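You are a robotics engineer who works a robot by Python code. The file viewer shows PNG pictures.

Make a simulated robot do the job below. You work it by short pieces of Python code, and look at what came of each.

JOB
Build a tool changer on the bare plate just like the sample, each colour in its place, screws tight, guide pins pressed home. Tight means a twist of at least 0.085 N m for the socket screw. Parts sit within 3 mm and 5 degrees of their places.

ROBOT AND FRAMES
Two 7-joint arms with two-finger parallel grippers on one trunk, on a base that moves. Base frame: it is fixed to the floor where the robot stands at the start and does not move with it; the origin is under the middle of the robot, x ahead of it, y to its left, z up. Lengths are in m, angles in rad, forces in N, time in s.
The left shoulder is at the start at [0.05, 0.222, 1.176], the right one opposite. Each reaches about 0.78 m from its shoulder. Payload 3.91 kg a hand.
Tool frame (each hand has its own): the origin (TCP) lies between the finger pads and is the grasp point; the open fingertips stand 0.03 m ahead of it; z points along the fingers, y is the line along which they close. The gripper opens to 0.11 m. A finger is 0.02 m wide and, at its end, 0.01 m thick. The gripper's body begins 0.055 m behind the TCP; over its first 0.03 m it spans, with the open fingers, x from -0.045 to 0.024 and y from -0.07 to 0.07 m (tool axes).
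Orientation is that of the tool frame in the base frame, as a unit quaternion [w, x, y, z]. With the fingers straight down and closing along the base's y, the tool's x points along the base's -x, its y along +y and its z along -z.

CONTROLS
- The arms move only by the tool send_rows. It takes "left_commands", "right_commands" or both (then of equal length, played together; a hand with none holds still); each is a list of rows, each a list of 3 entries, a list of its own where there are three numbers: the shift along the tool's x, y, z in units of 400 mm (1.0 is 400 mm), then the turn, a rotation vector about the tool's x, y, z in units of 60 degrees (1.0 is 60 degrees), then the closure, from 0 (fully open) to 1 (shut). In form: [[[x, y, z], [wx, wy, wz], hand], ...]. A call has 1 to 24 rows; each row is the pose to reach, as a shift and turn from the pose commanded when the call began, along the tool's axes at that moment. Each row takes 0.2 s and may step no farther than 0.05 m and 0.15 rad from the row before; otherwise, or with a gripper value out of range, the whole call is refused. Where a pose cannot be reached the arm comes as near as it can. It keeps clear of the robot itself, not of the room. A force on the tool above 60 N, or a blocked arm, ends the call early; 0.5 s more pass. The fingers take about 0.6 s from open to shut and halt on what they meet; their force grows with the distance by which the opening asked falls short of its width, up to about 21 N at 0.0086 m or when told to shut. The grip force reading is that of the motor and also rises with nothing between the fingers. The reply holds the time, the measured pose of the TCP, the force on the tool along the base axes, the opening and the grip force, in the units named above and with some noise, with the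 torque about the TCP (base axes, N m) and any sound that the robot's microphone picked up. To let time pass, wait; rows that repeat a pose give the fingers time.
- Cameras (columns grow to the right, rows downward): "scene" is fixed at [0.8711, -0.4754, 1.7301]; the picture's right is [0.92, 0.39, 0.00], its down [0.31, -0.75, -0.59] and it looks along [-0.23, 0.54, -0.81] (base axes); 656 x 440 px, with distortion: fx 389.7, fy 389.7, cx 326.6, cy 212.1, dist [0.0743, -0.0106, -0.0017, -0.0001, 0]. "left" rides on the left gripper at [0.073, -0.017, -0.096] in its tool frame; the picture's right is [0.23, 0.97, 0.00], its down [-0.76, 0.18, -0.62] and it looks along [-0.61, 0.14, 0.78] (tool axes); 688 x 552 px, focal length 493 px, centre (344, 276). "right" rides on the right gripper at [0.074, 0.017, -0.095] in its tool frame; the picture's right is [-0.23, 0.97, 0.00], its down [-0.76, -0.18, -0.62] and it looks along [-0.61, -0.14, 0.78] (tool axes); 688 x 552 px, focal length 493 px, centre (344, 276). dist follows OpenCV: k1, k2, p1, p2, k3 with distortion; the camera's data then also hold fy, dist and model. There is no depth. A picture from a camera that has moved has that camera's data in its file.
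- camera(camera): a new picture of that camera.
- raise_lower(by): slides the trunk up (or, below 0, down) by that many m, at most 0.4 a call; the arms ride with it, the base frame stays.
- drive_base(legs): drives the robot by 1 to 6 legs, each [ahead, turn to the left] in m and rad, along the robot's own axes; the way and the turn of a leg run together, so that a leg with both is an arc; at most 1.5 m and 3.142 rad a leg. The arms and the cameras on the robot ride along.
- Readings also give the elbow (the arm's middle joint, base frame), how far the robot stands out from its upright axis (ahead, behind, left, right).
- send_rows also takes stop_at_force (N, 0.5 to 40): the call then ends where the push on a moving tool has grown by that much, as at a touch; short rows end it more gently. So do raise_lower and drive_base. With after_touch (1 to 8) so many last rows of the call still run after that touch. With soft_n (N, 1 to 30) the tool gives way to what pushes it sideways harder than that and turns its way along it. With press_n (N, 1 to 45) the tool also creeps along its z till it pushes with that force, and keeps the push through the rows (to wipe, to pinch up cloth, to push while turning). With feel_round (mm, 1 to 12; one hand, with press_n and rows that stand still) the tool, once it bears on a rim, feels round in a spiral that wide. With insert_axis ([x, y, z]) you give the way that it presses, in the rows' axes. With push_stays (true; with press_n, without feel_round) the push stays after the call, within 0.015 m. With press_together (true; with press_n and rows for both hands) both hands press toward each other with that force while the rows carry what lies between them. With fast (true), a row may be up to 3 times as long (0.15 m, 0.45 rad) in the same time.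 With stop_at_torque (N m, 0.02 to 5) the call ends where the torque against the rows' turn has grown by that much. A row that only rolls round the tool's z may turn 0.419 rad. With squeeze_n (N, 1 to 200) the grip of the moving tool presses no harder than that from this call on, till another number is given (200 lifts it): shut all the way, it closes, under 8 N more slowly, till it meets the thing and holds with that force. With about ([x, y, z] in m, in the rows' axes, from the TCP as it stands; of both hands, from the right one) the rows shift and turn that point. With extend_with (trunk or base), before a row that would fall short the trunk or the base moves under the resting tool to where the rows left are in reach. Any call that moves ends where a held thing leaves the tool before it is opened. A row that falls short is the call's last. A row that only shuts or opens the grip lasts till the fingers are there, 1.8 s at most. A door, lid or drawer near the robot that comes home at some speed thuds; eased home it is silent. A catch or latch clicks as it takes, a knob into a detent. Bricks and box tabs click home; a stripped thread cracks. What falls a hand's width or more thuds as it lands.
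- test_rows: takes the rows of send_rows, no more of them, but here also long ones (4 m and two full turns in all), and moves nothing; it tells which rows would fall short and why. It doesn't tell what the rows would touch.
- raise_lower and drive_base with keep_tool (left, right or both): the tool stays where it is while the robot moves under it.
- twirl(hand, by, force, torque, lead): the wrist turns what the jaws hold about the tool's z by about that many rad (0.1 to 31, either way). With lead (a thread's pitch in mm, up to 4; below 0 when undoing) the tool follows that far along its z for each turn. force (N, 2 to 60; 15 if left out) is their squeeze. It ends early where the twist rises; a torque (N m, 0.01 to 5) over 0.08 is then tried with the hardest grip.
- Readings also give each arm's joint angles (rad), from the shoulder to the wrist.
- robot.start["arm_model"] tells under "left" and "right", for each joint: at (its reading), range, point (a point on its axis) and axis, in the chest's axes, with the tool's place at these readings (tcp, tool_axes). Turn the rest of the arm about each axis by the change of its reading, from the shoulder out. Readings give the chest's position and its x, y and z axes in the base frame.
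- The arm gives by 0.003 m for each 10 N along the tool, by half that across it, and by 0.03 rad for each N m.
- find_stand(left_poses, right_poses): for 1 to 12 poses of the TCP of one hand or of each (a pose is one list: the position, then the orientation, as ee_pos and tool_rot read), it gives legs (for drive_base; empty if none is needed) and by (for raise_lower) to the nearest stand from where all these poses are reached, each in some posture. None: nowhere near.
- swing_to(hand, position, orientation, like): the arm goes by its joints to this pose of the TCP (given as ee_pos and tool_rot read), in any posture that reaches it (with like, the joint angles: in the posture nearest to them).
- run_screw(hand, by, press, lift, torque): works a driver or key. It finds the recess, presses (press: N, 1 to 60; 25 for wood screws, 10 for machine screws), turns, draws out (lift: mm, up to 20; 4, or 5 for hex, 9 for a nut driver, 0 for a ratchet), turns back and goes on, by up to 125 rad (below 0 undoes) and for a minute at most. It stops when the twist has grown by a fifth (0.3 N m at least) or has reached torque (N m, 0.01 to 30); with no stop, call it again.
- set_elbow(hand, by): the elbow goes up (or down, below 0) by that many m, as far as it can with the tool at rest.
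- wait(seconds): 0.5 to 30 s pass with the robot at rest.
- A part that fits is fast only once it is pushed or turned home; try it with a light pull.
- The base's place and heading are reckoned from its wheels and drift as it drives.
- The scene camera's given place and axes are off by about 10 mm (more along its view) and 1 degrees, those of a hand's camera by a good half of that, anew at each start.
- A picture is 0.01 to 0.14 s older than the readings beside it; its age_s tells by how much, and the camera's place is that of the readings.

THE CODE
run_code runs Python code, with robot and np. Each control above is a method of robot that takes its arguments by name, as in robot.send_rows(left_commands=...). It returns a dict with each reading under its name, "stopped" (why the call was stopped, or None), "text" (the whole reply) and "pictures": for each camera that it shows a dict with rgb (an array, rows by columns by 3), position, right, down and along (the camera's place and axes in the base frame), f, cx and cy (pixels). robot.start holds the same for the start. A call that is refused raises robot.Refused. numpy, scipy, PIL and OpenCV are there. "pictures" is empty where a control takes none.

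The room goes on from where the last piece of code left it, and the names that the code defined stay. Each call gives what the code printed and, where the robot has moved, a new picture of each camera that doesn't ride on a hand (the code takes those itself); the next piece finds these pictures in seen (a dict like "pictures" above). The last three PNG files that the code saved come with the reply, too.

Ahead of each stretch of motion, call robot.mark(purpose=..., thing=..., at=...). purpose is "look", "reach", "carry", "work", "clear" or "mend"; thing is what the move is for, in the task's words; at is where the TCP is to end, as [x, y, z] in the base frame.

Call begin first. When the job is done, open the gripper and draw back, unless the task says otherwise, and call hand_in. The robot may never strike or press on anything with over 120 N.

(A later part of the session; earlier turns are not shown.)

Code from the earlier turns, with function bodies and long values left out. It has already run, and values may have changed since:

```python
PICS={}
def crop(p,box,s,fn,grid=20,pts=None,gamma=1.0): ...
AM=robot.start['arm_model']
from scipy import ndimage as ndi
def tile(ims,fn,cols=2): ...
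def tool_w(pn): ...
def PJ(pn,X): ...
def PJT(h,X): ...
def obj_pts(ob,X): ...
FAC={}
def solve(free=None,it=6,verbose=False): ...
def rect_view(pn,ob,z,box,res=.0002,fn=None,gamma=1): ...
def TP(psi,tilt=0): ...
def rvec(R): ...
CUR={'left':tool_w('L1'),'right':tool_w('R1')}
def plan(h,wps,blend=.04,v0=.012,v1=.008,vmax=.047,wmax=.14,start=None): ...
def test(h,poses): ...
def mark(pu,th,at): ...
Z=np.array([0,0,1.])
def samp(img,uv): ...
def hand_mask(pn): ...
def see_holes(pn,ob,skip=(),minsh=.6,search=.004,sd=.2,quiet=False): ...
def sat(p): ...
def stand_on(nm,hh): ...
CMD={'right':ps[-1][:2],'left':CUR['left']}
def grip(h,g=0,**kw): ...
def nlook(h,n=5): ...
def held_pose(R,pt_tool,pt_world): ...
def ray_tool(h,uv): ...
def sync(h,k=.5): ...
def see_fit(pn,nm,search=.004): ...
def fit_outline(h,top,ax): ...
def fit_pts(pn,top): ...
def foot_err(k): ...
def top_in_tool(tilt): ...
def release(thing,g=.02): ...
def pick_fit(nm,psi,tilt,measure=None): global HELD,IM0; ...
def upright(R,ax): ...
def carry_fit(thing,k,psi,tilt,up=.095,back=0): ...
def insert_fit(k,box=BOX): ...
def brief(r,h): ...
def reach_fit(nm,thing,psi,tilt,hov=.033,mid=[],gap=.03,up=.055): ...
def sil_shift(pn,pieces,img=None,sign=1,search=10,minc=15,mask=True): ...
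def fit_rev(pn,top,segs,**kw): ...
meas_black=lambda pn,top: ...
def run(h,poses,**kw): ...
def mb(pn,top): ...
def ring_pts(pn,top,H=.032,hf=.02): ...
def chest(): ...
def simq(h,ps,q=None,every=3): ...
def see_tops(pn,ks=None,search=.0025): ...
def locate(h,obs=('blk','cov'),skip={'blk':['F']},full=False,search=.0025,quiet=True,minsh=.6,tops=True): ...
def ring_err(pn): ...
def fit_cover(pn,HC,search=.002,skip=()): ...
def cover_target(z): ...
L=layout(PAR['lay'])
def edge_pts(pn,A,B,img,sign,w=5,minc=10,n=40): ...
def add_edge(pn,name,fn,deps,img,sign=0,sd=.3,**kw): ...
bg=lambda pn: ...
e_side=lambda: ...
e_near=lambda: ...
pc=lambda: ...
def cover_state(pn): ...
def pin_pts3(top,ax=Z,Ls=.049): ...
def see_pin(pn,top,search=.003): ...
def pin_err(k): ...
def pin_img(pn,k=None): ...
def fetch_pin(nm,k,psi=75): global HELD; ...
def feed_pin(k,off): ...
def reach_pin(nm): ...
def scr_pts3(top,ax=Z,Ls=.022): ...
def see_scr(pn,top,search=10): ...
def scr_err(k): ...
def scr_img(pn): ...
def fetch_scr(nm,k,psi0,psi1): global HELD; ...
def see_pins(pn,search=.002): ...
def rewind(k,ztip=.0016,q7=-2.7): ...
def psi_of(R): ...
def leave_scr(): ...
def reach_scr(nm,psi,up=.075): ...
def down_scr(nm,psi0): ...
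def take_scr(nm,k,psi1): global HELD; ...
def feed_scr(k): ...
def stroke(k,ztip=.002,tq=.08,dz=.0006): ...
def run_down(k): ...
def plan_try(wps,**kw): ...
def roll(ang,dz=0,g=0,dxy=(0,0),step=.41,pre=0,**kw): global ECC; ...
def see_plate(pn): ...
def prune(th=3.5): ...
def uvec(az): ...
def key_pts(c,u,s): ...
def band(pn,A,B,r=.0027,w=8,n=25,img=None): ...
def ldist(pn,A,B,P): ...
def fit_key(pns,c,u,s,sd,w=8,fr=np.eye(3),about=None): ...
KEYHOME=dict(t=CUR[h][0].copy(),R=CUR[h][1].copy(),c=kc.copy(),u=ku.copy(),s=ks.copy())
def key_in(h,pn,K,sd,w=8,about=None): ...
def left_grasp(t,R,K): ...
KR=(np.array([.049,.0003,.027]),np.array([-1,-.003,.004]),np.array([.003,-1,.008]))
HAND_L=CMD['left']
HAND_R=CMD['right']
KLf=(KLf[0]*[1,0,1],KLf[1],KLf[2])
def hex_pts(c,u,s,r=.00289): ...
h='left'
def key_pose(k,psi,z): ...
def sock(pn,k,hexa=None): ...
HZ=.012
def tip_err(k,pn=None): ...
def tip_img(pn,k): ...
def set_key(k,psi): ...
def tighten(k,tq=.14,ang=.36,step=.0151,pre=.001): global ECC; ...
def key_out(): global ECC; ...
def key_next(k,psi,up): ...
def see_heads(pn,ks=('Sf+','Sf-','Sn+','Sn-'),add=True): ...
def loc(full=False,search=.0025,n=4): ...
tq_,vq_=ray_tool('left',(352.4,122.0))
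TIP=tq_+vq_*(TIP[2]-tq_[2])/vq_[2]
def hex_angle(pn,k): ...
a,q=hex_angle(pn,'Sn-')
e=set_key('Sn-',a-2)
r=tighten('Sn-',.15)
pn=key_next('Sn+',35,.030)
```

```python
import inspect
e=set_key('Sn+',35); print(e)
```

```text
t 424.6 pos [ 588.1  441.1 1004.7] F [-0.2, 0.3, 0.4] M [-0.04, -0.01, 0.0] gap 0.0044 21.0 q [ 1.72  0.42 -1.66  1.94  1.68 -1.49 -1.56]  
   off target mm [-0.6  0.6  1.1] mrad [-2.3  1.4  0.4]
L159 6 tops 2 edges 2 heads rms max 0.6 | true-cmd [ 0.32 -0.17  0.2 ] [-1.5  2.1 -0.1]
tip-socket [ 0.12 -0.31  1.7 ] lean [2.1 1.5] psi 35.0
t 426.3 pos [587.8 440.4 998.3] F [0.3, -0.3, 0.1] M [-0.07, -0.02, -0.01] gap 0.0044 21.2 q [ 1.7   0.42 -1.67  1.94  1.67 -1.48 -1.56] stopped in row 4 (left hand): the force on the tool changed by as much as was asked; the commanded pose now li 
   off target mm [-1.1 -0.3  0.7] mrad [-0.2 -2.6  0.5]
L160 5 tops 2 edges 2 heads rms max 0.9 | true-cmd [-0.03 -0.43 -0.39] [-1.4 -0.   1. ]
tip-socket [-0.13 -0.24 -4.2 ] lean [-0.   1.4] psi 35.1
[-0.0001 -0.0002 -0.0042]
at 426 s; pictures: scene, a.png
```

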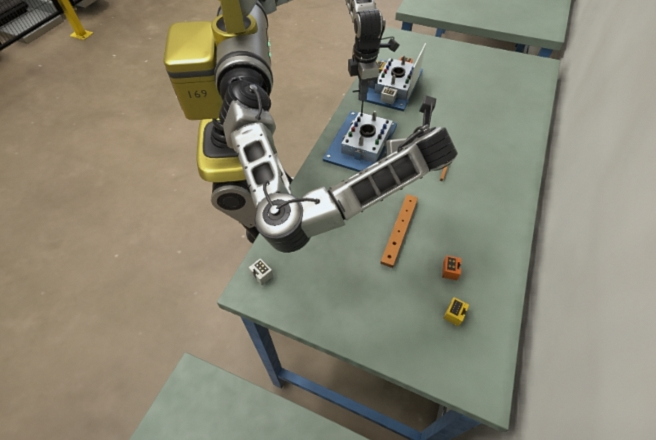

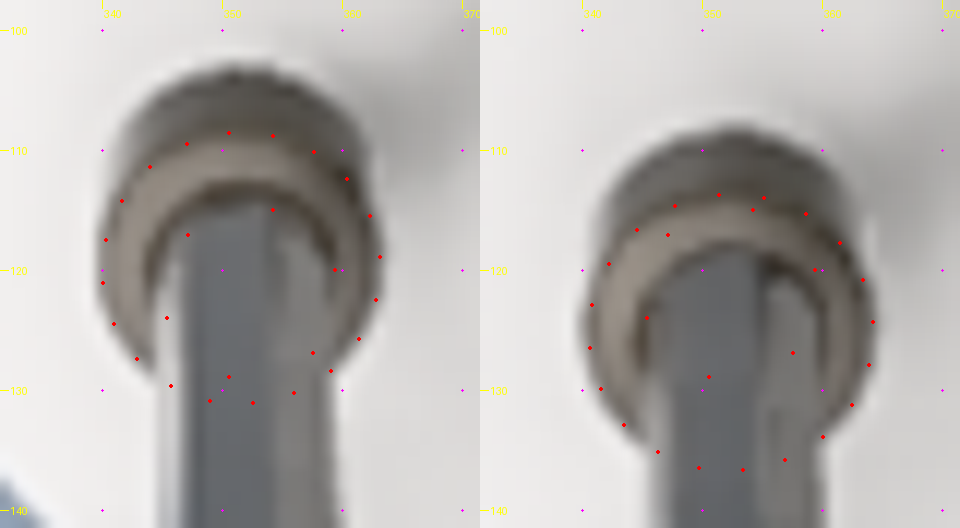

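```python
assert e[2]<-.0025
r=tighten('Sn+',.15); print(r['text'][:900])
```

```text
t 430.2 pos [587.8 440.5 998.2] F [-0.2, -0.2, 0.2] M [0.0, 0.0, 0.1] gap 0.0048 20.8 q [ 1.7   0.42 -1.66  1.94  1.66 -1.49 -1.74] stopped in row 14 (left hand): the torque grew by the amount asked; the commanded pose is now the measured one 
   off target mm [-0.6 -0.4  1.3] mrad [  0.3   2.  173.2]
L161 5 tops 2 edges 2 heads rms max 1.1 | true-cmd [ 0.87  0.18 -0.29] [-0.3 -0.6 -0.2]
tip-socket [-0.06 -0.19 -4.2 ] lean [1.5 0.1] psi 24.3
turned deg 10.7 Mz 0.1
time: 430.2
left_ee_pos: [0.5878, 0.4405, 0.9982]
left_tool_rot: [0.0, 0.978, 0.211, 0.001]
left_ft_force: [-0.2, -0.2, 0.2]
left_wrist_torque: [0.0, 0.0, 0.1]
left_finger_gap: 0.0048
left_gripper_force: 20.8
left_joint angles: [1.695, 0.424, -1.658, 1.944, 1.662, -1.494, -1.744]
left_elbow: [0.4086, 0.6663, 1.2088]
right_ee_pos: [0.7857, 0.1475, 1.099]
right_tool_rot: [-0.331, 0.457, 0.803, 0.191]
right_ft_force: [0.5, 1.4, -0.2]
right_wrist_torque: [-0.02, -0.01, -0.02]
right_finger_gap: 0.022
right_gripper_force: 0.2
right_joint angles: [1.096, 1.407, -0.845, 1.754, -0.862, 1.543, -1.162]
right_elbow: [0.6564, -0.161, 1.1579]
left joints allow a turn about the tool's z of: [1.222, -4.712]
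trunk travel left (down, up): [-0.417, 0.066]
robot x, y, heading: [0.2928, 0.2192, 0.536]
stands out: [0.466, 0.293, 0.382, 0.573]
chest position: [0.2965, 0.2195, 1.1752]
chest axes: [[0.8587, 0.51
at 430 s; pictures: scene, a.png
```

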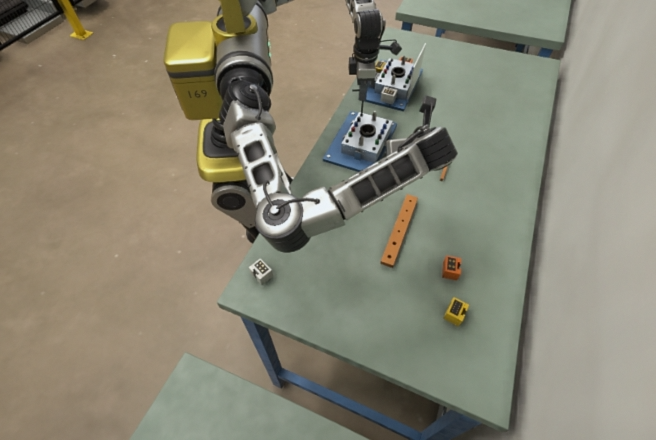

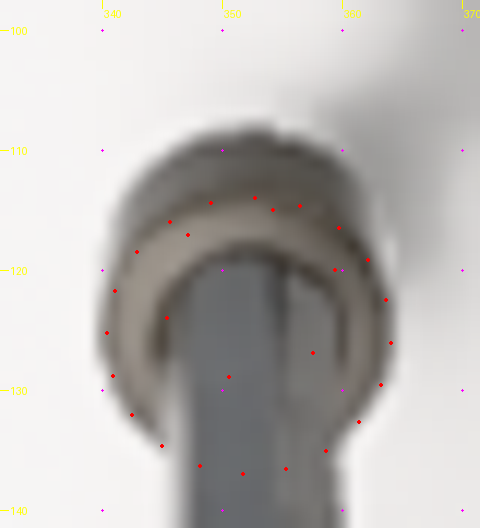

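```python
key_out(); t,R0_=CUR[h]; mark('carry','hex key',HAND_L[0])
ps=plan(h,[(t+Z*.05,R0_),HAND_L],blend=[.02],v0=.004,v1=.008); print(test(h,ps)); run(h,ps)
pl=nlook('left',8); pr=nlook('right',8)
tile([crop(PICS[pl],(0,0,688,552),1,None,0),crop(PICS[pr],(0,0,688,552),1,None,0)],'a.png')
```

```text
t 430.9 pos [589.3 440.5 998.9] F [1.0, -0.1, -0.1] M [-0.01, -0.02, -0.01] gap 0.0045 21.4 q [ 1.7   0.42 -1.66  1.94  1.66 -1.5  -1.66]  
   off target mm [ 1.4  0.1 -0.3] mrad [ 0.6 -1.9 -4.5]
13 rows: every row is in reach
{'stopped': None, 'text': 'every row is in reach', 'every row is in reach': '', 'pictures': {}}
t 433.8 pos [ 615.7  401.8 1075.4] F [0.1, 0.3, -0.2] M [-0.01, -0.02, 0.02] gap 0.0045 20.9 q [ 1.48  0.71 -1.35  2.07  1.77 -0.99 -1.84]  
   off target mm [ 0.9 -1.  -0.7] mrad [-2.9  3.5  0.8]
at 434 s; pictures: scene, a.png
```

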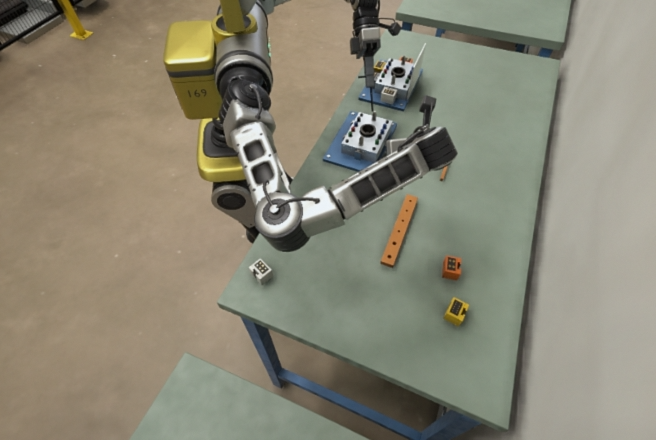

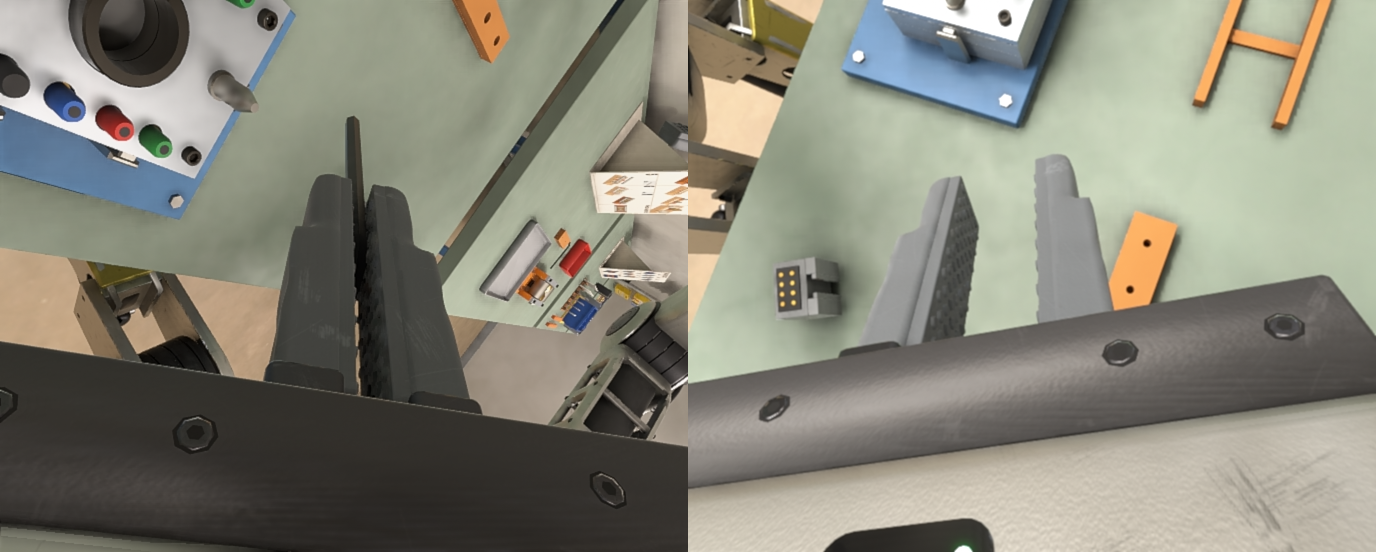

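```python
h='right'; mark('reach','hex key',HAND_R[0]); CUR[h]=CMD[h]
g,R=HAND_R
ps=plan(h,[(g-R[:,2]*.06,R),(g-R[:,2]*.012,R)],blend=[.025],v1=.005); test(h,ps); run(h,ps)
pr=nlook('right',8); pl=nlook('left',8)
tl,Rl=tool_w(pl); tr,Rr=tool_w(pr)
Kp=(Rr.T@(tl+Rl@KLf[0]-tr),Rr.T@Rl@KLf[1],Rr.T@Rl@KLf[2]); print(Kp,KR)
tile([crop(PICS[pl],(200,40,500,300),2.2,None,0,pts=PJT('left',key_pts(*KLf))),crop(PICS[pr],(200,40,500,300),2.2,None,0,pts=PJT('right',key_pts(*Kp)))],'a.png')
```

```text
10 rows: every row is in reach
t 436.3 pos [ 647.5  347.6 1068. ] F [-0.4, -0.6, -0.1] M [-0.01, 0.0, 0.0] gap 0.022 0.1 q [ 1.2   0.91 -1.04  2.13 -1.32  1.17 -0.44]  
   off target mm [-0.4 -2.5 -0.6] mrad [ 2.2 -2.5 -3.5]
(array([0.0481, 0.0023, 0.0392]), array([-1.    , -0.0062,  0.0047]), array([ 0.0062, -1.    ,  0.0078])) (array([0.049 , 0.0003, 0.027 ]), array([-1.   , -0.003,  0.004]), array([ 0.003, -1.   ,  0.008]))
at 436 s; pictures: scene, a.png
```

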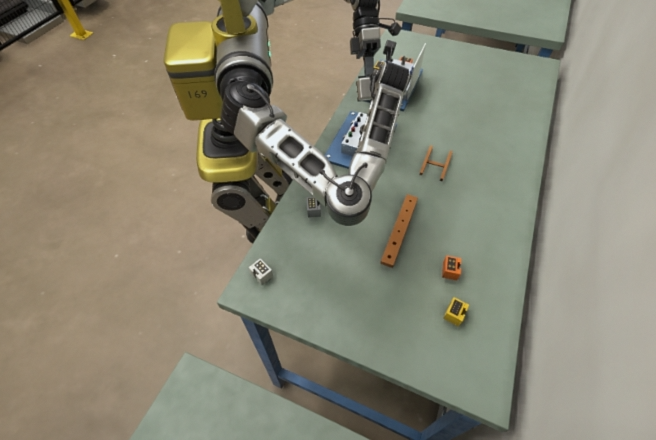

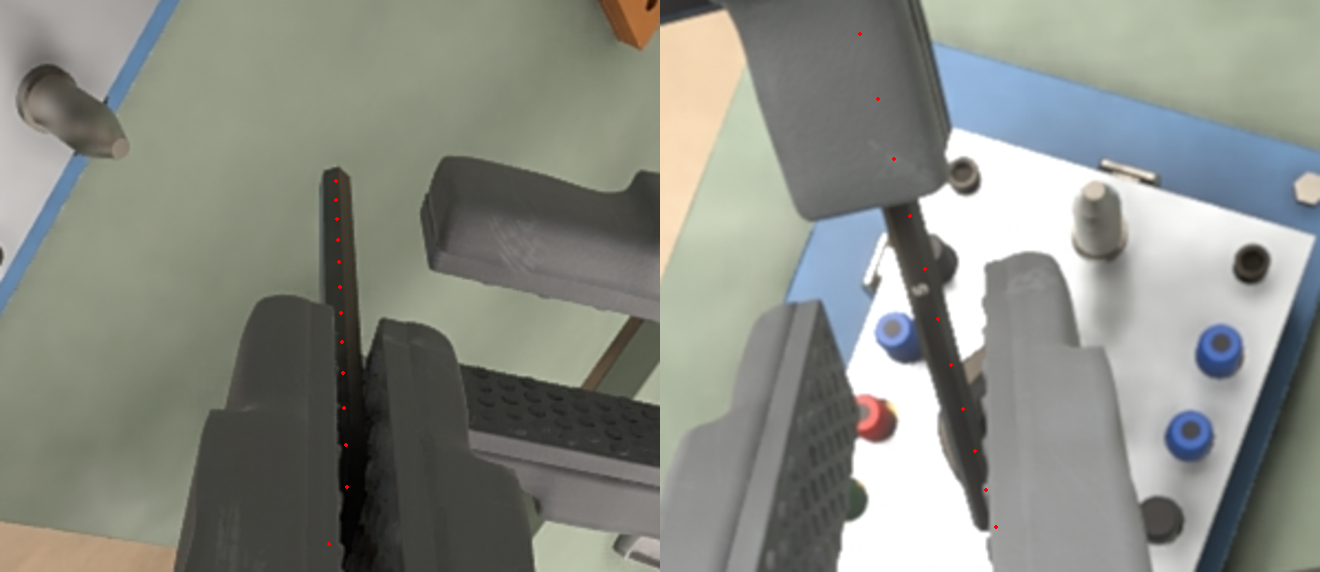

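```python
t,R=CUR[h]; g=t+R@np.array([0,.0018,.0122]); run(h,plan(h,[(g,R)],v0=.008,v1=.004)); r=grip(h,0); print(r['right_finger_gap'],r['right_ft_force'])
assert .0035<r['right_finger_gap']<.0065
h='left'; CUR[h]=CMD[h]; PARK_L=np.array([.46,.60,1.16]); mark('clear','hex key',PARK_L); grip(h,.022); CUR[h]=CMD[h]
pr=nlook('right',8); pl=nlook('left',8)
tile([crop(PICS[pl],(200,40,500,400),2,None,0),crop(PICS[pr],(200,40,500,400),2,None,0,pts=PJT('right',key_pts(*KR)))],'a.png')
```

```text
t 437.2 pos [ 646.   356.4 1059.6] F [0.3, -0.7, 0.9] M [-0.02, -0.02, 0.01] gap 0.022 0.0 q [ 1.19  0.88 -1.06  2.12 -1.36  1.15 -0.43]  
   off target mm [0.9 0.3 0. ] mrad [ 0.6 -0.2 -0.6]
t 437.8 pos [ 645.6  356.3 1059.6] F [-1.6, -0.1, -0.4] M [0.0, 0.02, 0.04] gap 0.005 20.9 q [ 1.19  0.88 -1.06  2.12 -1.36  1.15 -0.43]  ['right_mean force: [-0.48, -0.34, -0.16]']
   off target mm [-0.4 -0.1  0. ] mrad [-2.3  0.4  5.5]
0.005 [-1.6, -0.1, -0.4]
t 438.4 pos [ 615.9  401.9 1075.5] F [-0.6, -0.1, -0.3] M [-0.02, 0.03, 0.0] gap 0.0216 0.0 q [ 1.48  0.71 -1.34  2.07  1.78 -0.99 -1.83]  ['left_mean force: [0.47, 0.04, 0.26]']
   off target mm [ 1.1 -0.9 -0.6] mrad [-2.3  1.  -0.2]
at 438 s; pictures: scene, a.png
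```

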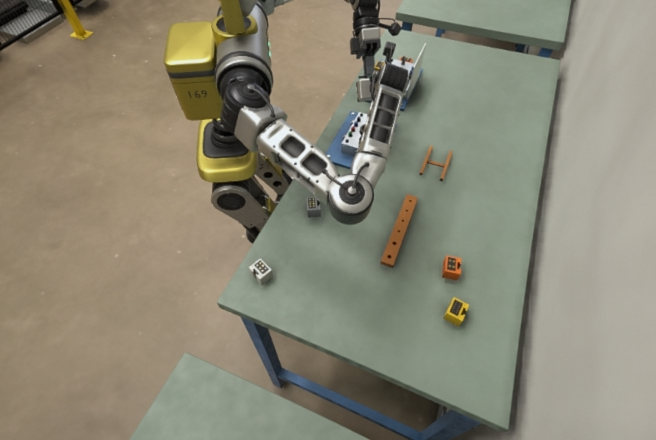

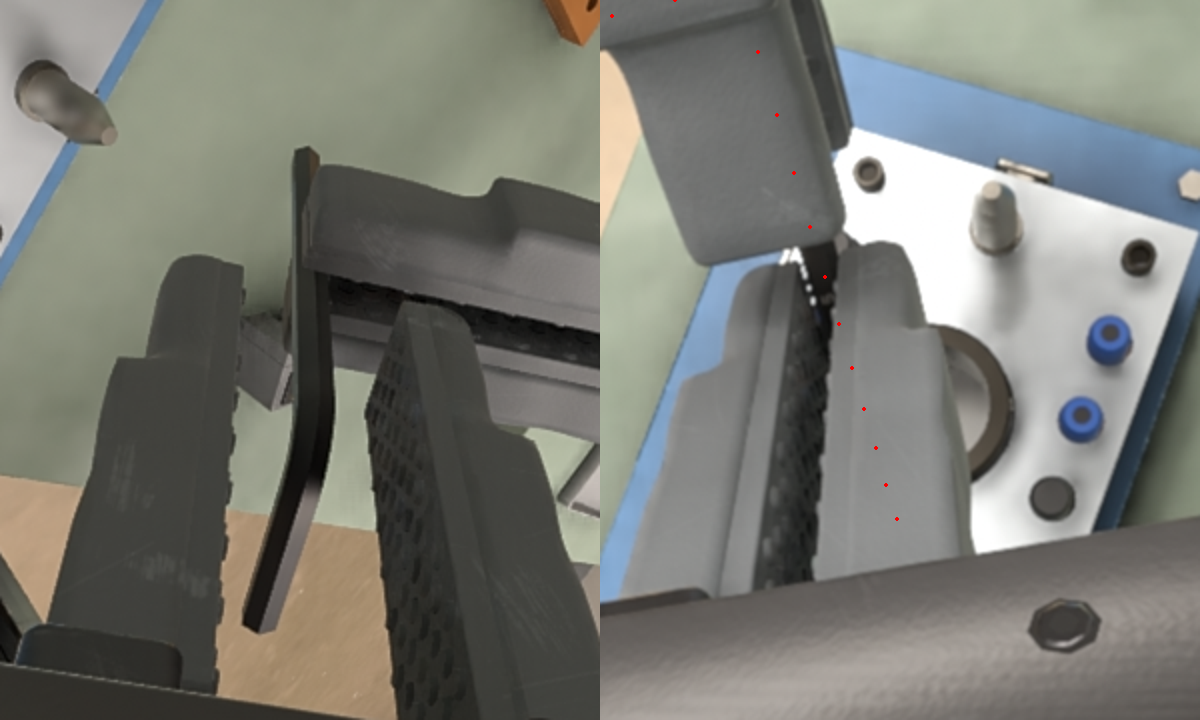

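```python
h='left'; t,R=CUR[h]; PARK_L=np.array([.46,.62,1.16]); mark('clear','hex key',PARK_L)
ps=plan(h,[(t-R[:,2]*.07,R),(PARK_L,R)],blend=[.03],v0=.008); test(h,ps); run(h,ps)
h='right'; pr=nlook(h,8); KR2=key_in(h,pr,KR,[.002,.0005,.002,.1,.03,.01]); print(KR2)
crop(PICS[pr],(0,0,688,552),1.5,'a.png',0,pts=PJT('right',key_pts(*KR2)))
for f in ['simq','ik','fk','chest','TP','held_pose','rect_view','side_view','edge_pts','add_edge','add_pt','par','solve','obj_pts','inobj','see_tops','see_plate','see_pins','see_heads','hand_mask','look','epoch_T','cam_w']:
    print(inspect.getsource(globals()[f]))
```

```text
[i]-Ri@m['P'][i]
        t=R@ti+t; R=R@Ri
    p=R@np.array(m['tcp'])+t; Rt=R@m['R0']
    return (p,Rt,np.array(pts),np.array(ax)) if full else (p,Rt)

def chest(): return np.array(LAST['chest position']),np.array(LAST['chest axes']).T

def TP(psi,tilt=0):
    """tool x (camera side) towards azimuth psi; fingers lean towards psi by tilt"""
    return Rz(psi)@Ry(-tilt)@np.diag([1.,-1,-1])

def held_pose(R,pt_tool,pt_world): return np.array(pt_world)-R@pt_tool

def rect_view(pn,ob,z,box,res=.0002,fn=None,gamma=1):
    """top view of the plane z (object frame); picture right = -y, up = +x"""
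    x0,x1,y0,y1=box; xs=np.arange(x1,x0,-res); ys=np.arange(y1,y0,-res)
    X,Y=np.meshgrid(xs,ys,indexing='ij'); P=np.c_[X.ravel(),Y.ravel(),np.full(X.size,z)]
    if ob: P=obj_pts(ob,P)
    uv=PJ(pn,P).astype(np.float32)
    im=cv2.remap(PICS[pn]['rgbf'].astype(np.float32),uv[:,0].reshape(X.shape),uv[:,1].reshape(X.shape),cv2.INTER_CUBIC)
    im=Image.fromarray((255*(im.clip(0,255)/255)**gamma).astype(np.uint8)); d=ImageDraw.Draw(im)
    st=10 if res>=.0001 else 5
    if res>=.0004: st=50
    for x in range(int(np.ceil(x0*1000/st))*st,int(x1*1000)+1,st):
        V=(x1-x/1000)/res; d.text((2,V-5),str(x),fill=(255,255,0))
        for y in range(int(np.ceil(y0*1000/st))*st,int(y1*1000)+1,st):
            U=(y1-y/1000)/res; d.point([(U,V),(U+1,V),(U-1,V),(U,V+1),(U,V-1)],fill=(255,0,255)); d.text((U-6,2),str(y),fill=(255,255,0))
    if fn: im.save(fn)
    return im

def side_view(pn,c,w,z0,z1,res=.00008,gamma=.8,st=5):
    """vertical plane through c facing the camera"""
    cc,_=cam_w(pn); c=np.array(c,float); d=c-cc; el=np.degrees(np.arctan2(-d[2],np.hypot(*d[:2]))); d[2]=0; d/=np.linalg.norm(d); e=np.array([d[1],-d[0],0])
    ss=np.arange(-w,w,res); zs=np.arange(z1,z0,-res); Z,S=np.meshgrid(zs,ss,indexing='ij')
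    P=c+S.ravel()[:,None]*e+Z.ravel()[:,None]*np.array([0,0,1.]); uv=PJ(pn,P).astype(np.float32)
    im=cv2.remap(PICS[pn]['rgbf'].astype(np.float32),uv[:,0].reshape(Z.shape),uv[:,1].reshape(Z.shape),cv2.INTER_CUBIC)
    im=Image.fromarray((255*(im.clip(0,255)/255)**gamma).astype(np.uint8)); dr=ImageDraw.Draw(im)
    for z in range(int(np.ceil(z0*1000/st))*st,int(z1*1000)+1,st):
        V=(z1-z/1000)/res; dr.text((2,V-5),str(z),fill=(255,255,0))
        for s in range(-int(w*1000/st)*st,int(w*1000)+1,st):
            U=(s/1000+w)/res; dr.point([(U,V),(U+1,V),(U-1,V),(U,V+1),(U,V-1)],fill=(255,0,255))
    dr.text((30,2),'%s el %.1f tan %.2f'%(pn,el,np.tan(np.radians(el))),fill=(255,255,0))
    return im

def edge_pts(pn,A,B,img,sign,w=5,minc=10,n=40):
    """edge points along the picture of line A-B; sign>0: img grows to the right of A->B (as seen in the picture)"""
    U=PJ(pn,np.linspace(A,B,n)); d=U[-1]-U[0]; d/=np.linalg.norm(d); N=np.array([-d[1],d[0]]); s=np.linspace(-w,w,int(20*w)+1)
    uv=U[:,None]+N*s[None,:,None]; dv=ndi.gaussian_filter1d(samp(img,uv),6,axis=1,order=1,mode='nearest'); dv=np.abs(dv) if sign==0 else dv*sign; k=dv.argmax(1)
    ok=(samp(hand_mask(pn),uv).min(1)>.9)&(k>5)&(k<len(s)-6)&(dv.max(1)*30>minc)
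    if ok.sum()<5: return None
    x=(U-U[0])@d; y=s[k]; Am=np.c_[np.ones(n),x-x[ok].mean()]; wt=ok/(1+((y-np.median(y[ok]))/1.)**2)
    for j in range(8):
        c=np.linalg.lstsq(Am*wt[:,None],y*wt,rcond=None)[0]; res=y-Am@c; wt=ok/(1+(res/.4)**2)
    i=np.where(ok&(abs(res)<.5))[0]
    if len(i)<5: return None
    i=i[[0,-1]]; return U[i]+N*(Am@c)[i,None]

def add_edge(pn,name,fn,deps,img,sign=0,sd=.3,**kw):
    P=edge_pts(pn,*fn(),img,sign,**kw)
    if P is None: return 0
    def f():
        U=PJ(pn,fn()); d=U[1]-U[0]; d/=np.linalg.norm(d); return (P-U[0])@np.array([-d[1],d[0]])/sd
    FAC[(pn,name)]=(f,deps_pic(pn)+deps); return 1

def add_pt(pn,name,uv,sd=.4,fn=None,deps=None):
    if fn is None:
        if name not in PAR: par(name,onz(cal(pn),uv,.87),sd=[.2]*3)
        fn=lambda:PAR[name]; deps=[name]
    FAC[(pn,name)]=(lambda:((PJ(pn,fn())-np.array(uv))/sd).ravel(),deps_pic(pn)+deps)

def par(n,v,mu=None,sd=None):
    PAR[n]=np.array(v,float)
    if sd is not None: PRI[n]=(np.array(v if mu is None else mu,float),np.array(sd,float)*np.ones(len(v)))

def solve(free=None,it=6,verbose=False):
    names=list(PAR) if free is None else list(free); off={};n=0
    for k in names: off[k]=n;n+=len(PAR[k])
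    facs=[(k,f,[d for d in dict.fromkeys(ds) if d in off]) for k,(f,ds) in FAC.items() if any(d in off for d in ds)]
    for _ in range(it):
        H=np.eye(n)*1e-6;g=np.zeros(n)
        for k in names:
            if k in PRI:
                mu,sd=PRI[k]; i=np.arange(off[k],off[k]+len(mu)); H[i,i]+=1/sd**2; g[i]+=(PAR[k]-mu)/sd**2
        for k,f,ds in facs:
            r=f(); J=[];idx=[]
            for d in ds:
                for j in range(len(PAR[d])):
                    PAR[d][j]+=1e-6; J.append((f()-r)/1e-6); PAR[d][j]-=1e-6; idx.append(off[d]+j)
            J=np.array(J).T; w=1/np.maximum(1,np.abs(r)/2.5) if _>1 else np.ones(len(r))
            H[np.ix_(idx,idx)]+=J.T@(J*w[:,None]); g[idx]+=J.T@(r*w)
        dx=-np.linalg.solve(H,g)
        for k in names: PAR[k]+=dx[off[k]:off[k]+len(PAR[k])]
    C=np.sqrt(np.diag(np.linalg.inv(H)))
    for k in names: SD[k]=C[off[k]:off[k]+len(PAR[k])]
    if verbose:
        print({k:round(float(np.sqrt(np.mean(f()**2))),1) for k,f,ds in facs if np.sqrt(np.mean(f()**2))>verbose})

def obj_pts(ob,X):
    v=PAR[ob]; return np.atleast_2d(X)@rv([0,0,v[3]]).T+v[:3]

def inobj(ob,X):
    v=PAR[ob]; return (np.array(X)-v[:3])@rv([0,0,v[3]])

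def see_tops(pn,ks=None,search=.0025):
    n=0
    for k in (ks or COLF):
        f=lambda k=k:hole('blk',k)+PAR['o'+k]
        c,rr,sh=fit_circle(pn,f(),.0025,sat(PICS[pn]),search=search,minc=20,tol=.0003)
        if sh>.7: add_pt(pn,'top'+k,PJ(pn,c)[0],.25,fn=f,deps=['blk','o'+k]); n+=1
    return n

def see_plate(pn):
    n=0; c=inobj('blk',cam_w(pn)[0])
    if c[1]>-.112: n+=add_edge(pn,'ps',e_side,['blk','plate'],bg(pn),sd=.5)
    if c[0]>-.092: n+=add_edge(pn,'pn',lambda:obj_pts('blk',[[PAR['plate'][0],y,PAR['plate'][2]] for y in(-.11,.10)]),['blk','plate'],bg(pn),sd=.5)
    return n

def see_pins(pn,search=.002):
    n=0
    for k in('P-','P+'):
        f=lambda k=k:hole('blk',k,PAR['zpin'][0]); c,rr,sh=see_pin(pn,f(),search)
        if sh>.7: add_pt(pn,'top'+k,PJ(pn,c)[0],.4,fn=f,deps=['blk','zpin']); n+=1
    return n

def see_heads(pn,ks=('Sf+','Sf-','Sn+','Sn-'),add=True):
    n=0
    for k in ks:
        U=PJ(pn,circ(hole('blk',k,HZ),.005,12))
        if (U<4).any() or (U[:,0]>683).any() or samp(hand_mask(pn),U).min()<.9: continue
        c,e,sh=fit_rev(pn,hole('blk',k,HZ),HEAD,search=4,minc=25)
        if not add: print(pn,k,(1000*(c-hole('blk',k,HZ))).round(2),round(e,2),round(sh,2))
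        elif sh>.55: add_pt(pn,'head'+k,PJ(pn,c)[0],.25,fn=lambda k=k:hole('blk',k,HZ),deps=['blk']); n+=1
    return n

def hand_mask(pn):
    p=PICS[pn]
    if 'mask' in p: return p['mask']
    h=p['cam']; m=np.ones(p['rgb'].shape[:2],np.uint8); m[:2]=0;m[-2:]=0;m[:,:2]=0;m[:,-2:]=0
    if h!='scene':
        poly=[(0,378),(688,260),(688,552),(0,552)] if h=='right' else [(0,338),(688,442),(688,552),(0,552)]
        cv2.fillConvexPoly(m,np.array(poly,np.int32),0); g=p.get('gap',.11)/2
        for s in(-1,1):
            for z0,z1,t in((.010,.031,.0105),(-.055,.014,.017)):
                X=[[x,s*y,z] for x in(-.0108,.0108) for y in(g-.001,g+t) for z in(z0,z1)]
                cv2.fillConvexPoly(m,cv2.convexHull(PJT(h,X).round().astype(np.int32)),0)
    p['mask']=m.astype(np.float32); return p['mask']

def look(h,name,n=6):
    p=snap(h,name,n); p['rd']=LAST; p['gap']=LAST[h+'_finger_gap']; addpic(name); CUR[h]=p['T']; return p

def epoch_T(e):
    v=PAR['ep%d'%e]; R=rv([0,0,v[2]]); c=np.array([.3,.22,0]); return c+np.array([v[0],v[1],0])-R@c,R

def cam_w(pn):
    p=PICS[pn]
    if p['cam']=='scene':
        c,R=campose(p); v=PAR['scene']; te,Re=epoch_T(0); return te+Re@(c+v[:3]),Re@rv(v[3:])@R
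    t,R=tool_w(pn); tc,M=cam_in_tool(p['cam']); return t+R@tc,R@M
at 441 s; pictures: scene, a.png
```

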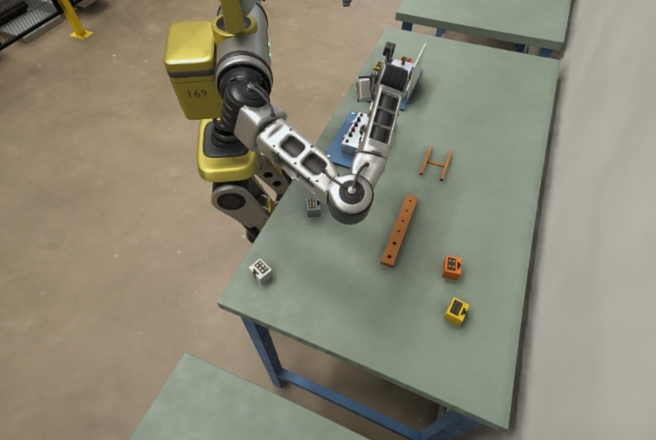

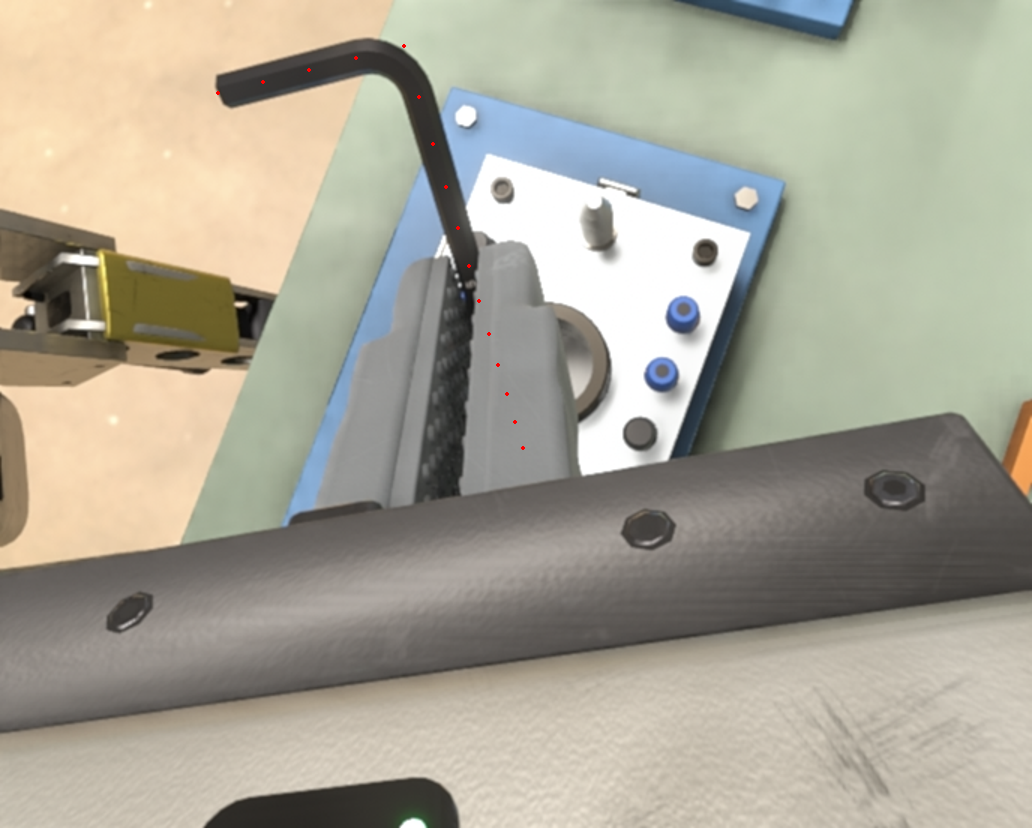

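```python
print(KR2); h='right'; CUR[h]=CMD[h]; t,R=CUR[h]; g=KEYHOME['t']; Rk=KEYHOME['R']
mark('carry','hex key',g)
ps=plan(h,[((.80,.12,1.05),TP(30,14)),(g+Z*.06,Rk),(g+Z*.005,Rk)],blend=[.12,.04],v0=.008,v1=.005); rr=test(h,ps); assert 'every row' in rr['text']
run(h,ps); t,R=CUR[h]
r=run(h,[(np.r_[t[:2],g[2]+z],R,0) for z in(.003,.0015,.0005,-.0003)],stop_at_force=2)
pr=nlook(h,8); crop(PICS[pr],(0,0,688,552),1.5,'a.png',0,pts=PJ(pr,key_pts(KEYHOME['c'],KEYHOME['u'],KEYHOME['s'])))
```

```text
(array([0.0493, 0.0004, 0.0272]), array([-1.    , -0.0027,  0.0042]), array([ 0.0026, -1.    ,  0.0048]))
31 rows: every row is in reach
t 444.7 pos [ 816.6   75.1 1026.9] F [-0.3, -0.2, 0.7] M [0.02, 0.01, -0.01] gap 0.005 21.2 q [ 1.17  1.54 -1.03  2.09 -1.64  1.52  0.89]  
t 448.0 pos [ 895.2 -126.   885.9] F [-0.2, -0.1, 0.5] M [0.02, 0.02, -0.03] gap 0.005 21.0 q [ 0.89  1.54 -1.22  1.32 -1.51  1.25  1.59]  
   off target mm [ 0.3 -2.   0. ] mrad [ 1.3 -3.   1. ]
t 449.0 pos [ 893.2 -124.6  880.3] F [-0.5, -0.3, 1.0] M [0.1, 0.03, 0.0] gap 0.005 20.8 q [ 0.88  1.54 -1.22  1.32 -1.51  1.24  1.59]  
   off target mm [-2.   1.4 -0.3] mrad [0. 0. 0.]
at 449 s; pictures: scene, a.png
```

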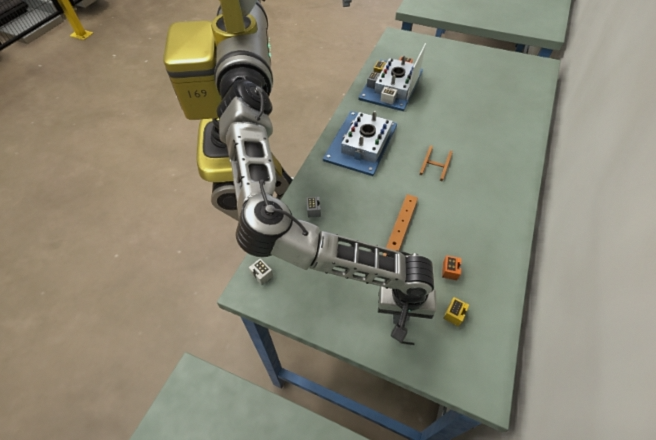

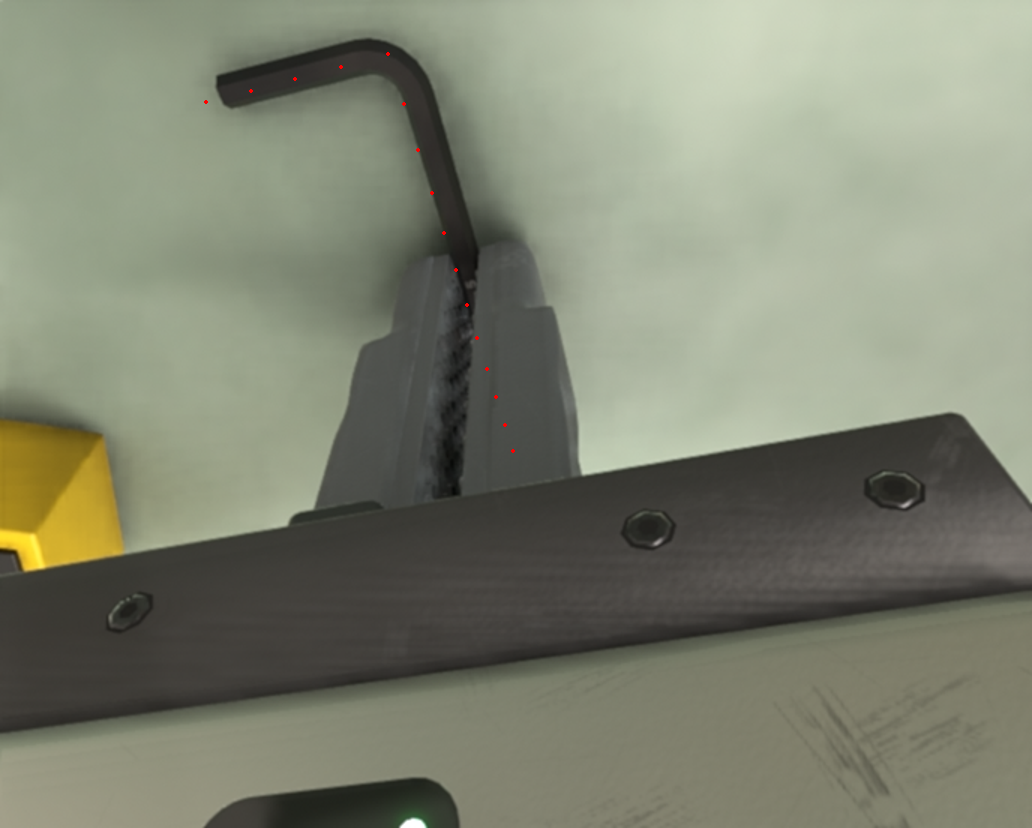

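```python
release('hex key',.018)
t,R=CUR[h]
for tilt in(0,5,10):
    Ry_=TP(-7,tilt); g=np.array([1.005,-.062,.865])-Ry_[:,2]*.03
    ps=plan(h,[(t+Z*.06,R,.018),(g+Z*.05,Ry_,.064),(g,Ry_,.064)],blend=[.03,.02]); print(tilt); test(h,ps)
print([ (j['range']) for j in robot.start['arm_model']['right']['joints']] if 'joints' in robot.start['arm_model']['right'] else robot.start['arm_model']['right'].keys())
```

```text
t 449.6 pos [ 894.5 -125.3  880.6] F [0.1, -0.7, 1.8] M [0.0, 0.01, 0.01] gap 0.0179 0.2 q [ 0.88  1.54 -1.22  1.32 -1.51  1.24  1.59]  ['right_mean force: [-0.47, -0.01, 1.0]']
   off target mm [ 0.8 -0.7  0.1] mrad [ 2.7  3.7 -0.4]
0
14 rows: every row is in reach
5
14 rows: every row is in reach
10
14 rows: every row is in reach
dict_keys(['at', 'range', 'point', 'axis', 'slides', 'tcp', 'tool_axes', 'A', 'P', 'lo', 'hi', 'R0'])
at 450 s; pictures: scene
```

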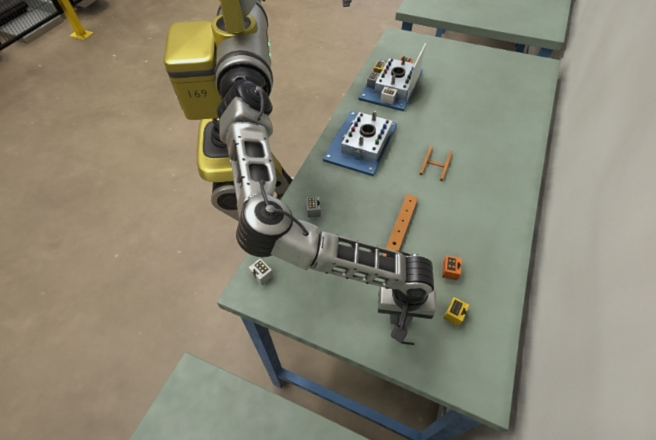

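```python
print(AM['right']['lo'],AM['right']['hi'])
Ry_=TP(-7,0); g=np.array([1.005,-.062,.895])
ps=plan(h,[(t+Z*.06,R,.018),(g+Z*.05,Ry_,.064),(g,Ry_,.064)],blend=[.03,.02]); q=simq(h,ps)
ps2=plan(h,[(g+Z*.1,Ry_),((.56,.414,1.0),TP(0)),((.56,.414,.907),TP(0))],start=(g,Ry_,0)); q=simq(h,ps2,q)
U=PJ('L1',obj_pts('smp',[[x,y,0] for x in(-.11,.07) for y in(-.13,.13)])); print(U)
b=(max(0,int(U[:,0].min())),max(0,int(U[:,1].min())),min(688,int(U[:,0].max())),min(552,int(U[:,1].max())))
crop(PICS['L1'],b,3,'a.png',0); rect_view('L1','smp',0,(-.11,.07,-.13,.13),.00025,'b.png')
```

```text
[-1.1519 -0.4014 -2.5656  0.0349 -2.8623 -2.0071 -3.002 ] [2.9671 2.5656 2.5656 2.5133 2.8623 2.0071 3.002 ]
0 [ 0.9   1.55 -1.21  1.34 -1.51  1.27  1.6 ] 0.0 [ 0.63 -0.19  1.17]
3 [ 1.    1.5  -1.1   1.28 -1.58  1.46  1.36] 0.0 [ 0.64 -0.18  1.16]
6 [ 1.09  1.33 -1.07  1.08 -1.69  1.54  0.92] 0.0 [ 0.67 -0.15  1.14]
9 [ 1.22  1.13 -1.09  0.81 -1.79  1.58  0.44] 0.0 [ 0.7  -0.1   1.13]
12 [ 1.2   1.02 -1.11  0.61 -1.79  1.49  0.22] 0.0 [ 0.72 -0.07  1.12]
13 [ 1.18  1.01 -1.12  0.6  -1.79  1.47  0.22] 0.0 [ 0.72 -0.07  1.12]
0 [ 1.2   1.02 -1.12  0.62 -1.79  1.5   0.23] 0.0 [ 0.72 -0.07  1.12]
3 [ 1.31  1.17 -1.1   1.01 -1.78  1.71  0.45] 0.0 [ 0.7  -0.11  1.15]
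6 [ 1.22  1.28 -1.1   1.63 -1.66  1.71  0.95] 0.0 [ 0.68 -0.14  1.15]
9 [ 1.23  1.14 -1.12  1.98 -1.65  1.75  1.4 ] 0.0 [ 0.7  -0.1   1.14]
12 [ 1.29  0.8  -1.19  2.11 -1.66  1.82  1.84] 0.0 [ 0.74 -0.01  1.12]
15 [ 1.35  0.35 -1.3   2.   -1.68  1.83  2.16] 0.0 [0.74 0.13 1.12]
18 [ 1.28  0.18 -1.47  1.87 -1.84  1.7   2.2 ] 0.0 [0.71 0.17 1.09]
20 [ 1.24  0.18 -1.52  1.85 -1.88  1.65  2.19] 0.0 [0.71 0.17 1.08]
[[281.2922  53.6291]
 [501.1809 263.8761]
 [145.7834 215.4774]
 [361.1264 359.3937]]
at 450 s; pictures: a.png, b.png
```

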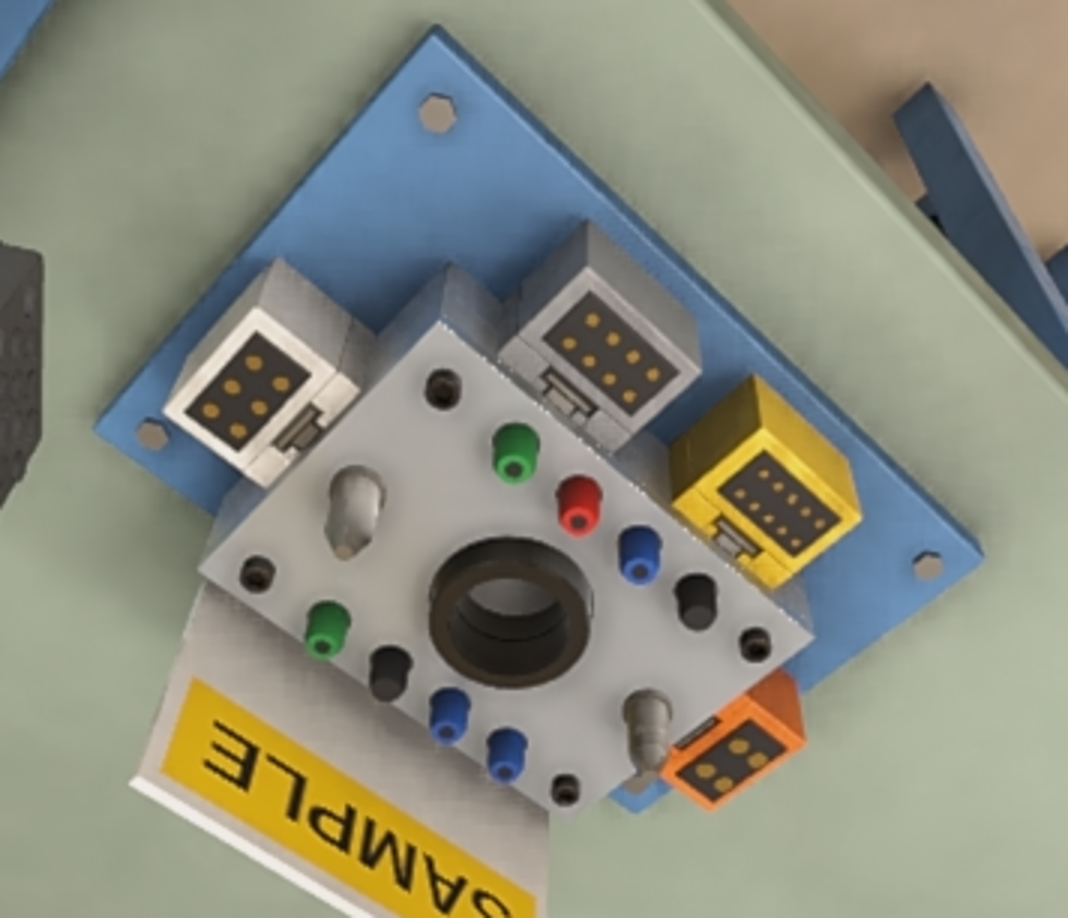

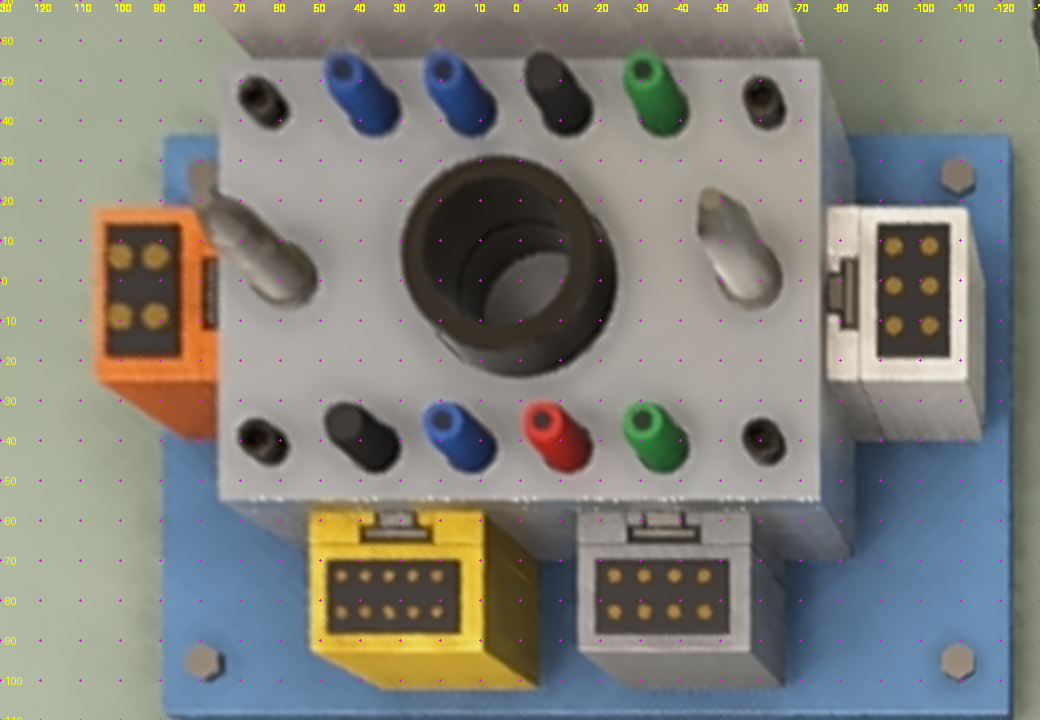

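```python
t,R=CUR[h]; g=np.array([1.005,-.062,.895]); mark('reach','yellow module',g)
ps=plan(h,[(t+Z*.075,R,.024),(g+Z*.065,Ry_,.06),(g+Z*.035,Ry_,.06)],blend=[.035,.015],v0=.008,v1=.006); ps=[(p,R_,.018 if p[2]<.893 else g_) for p,R_,g_ in ps]; test(h,ps); run(h,ps)
pn=nlook(h,12); crop(PICS[pn],(0,0,688,552),1.2,'a.png',0); rect_view(pn,None,.882,(.97,1.05,-.105,-.02),.0001,'b.png')
```

```text
15 rows: every row is in reach
t 452.9 pos [1007.1  -63.4  928. ] F [-0.3, -0.7, 0.2] M [0.01, -0.03, 0.0] gap 0.0599 0.0 q [ 1.23  1.03 -1.06  0.64 -1.85  1.56  0.23]  
   off target mm [ 2.1 -1.4 -2. ] mrad [ 0.1  2.  -1.9]
at 453 s; pictures: scene, a.png, b.png
```

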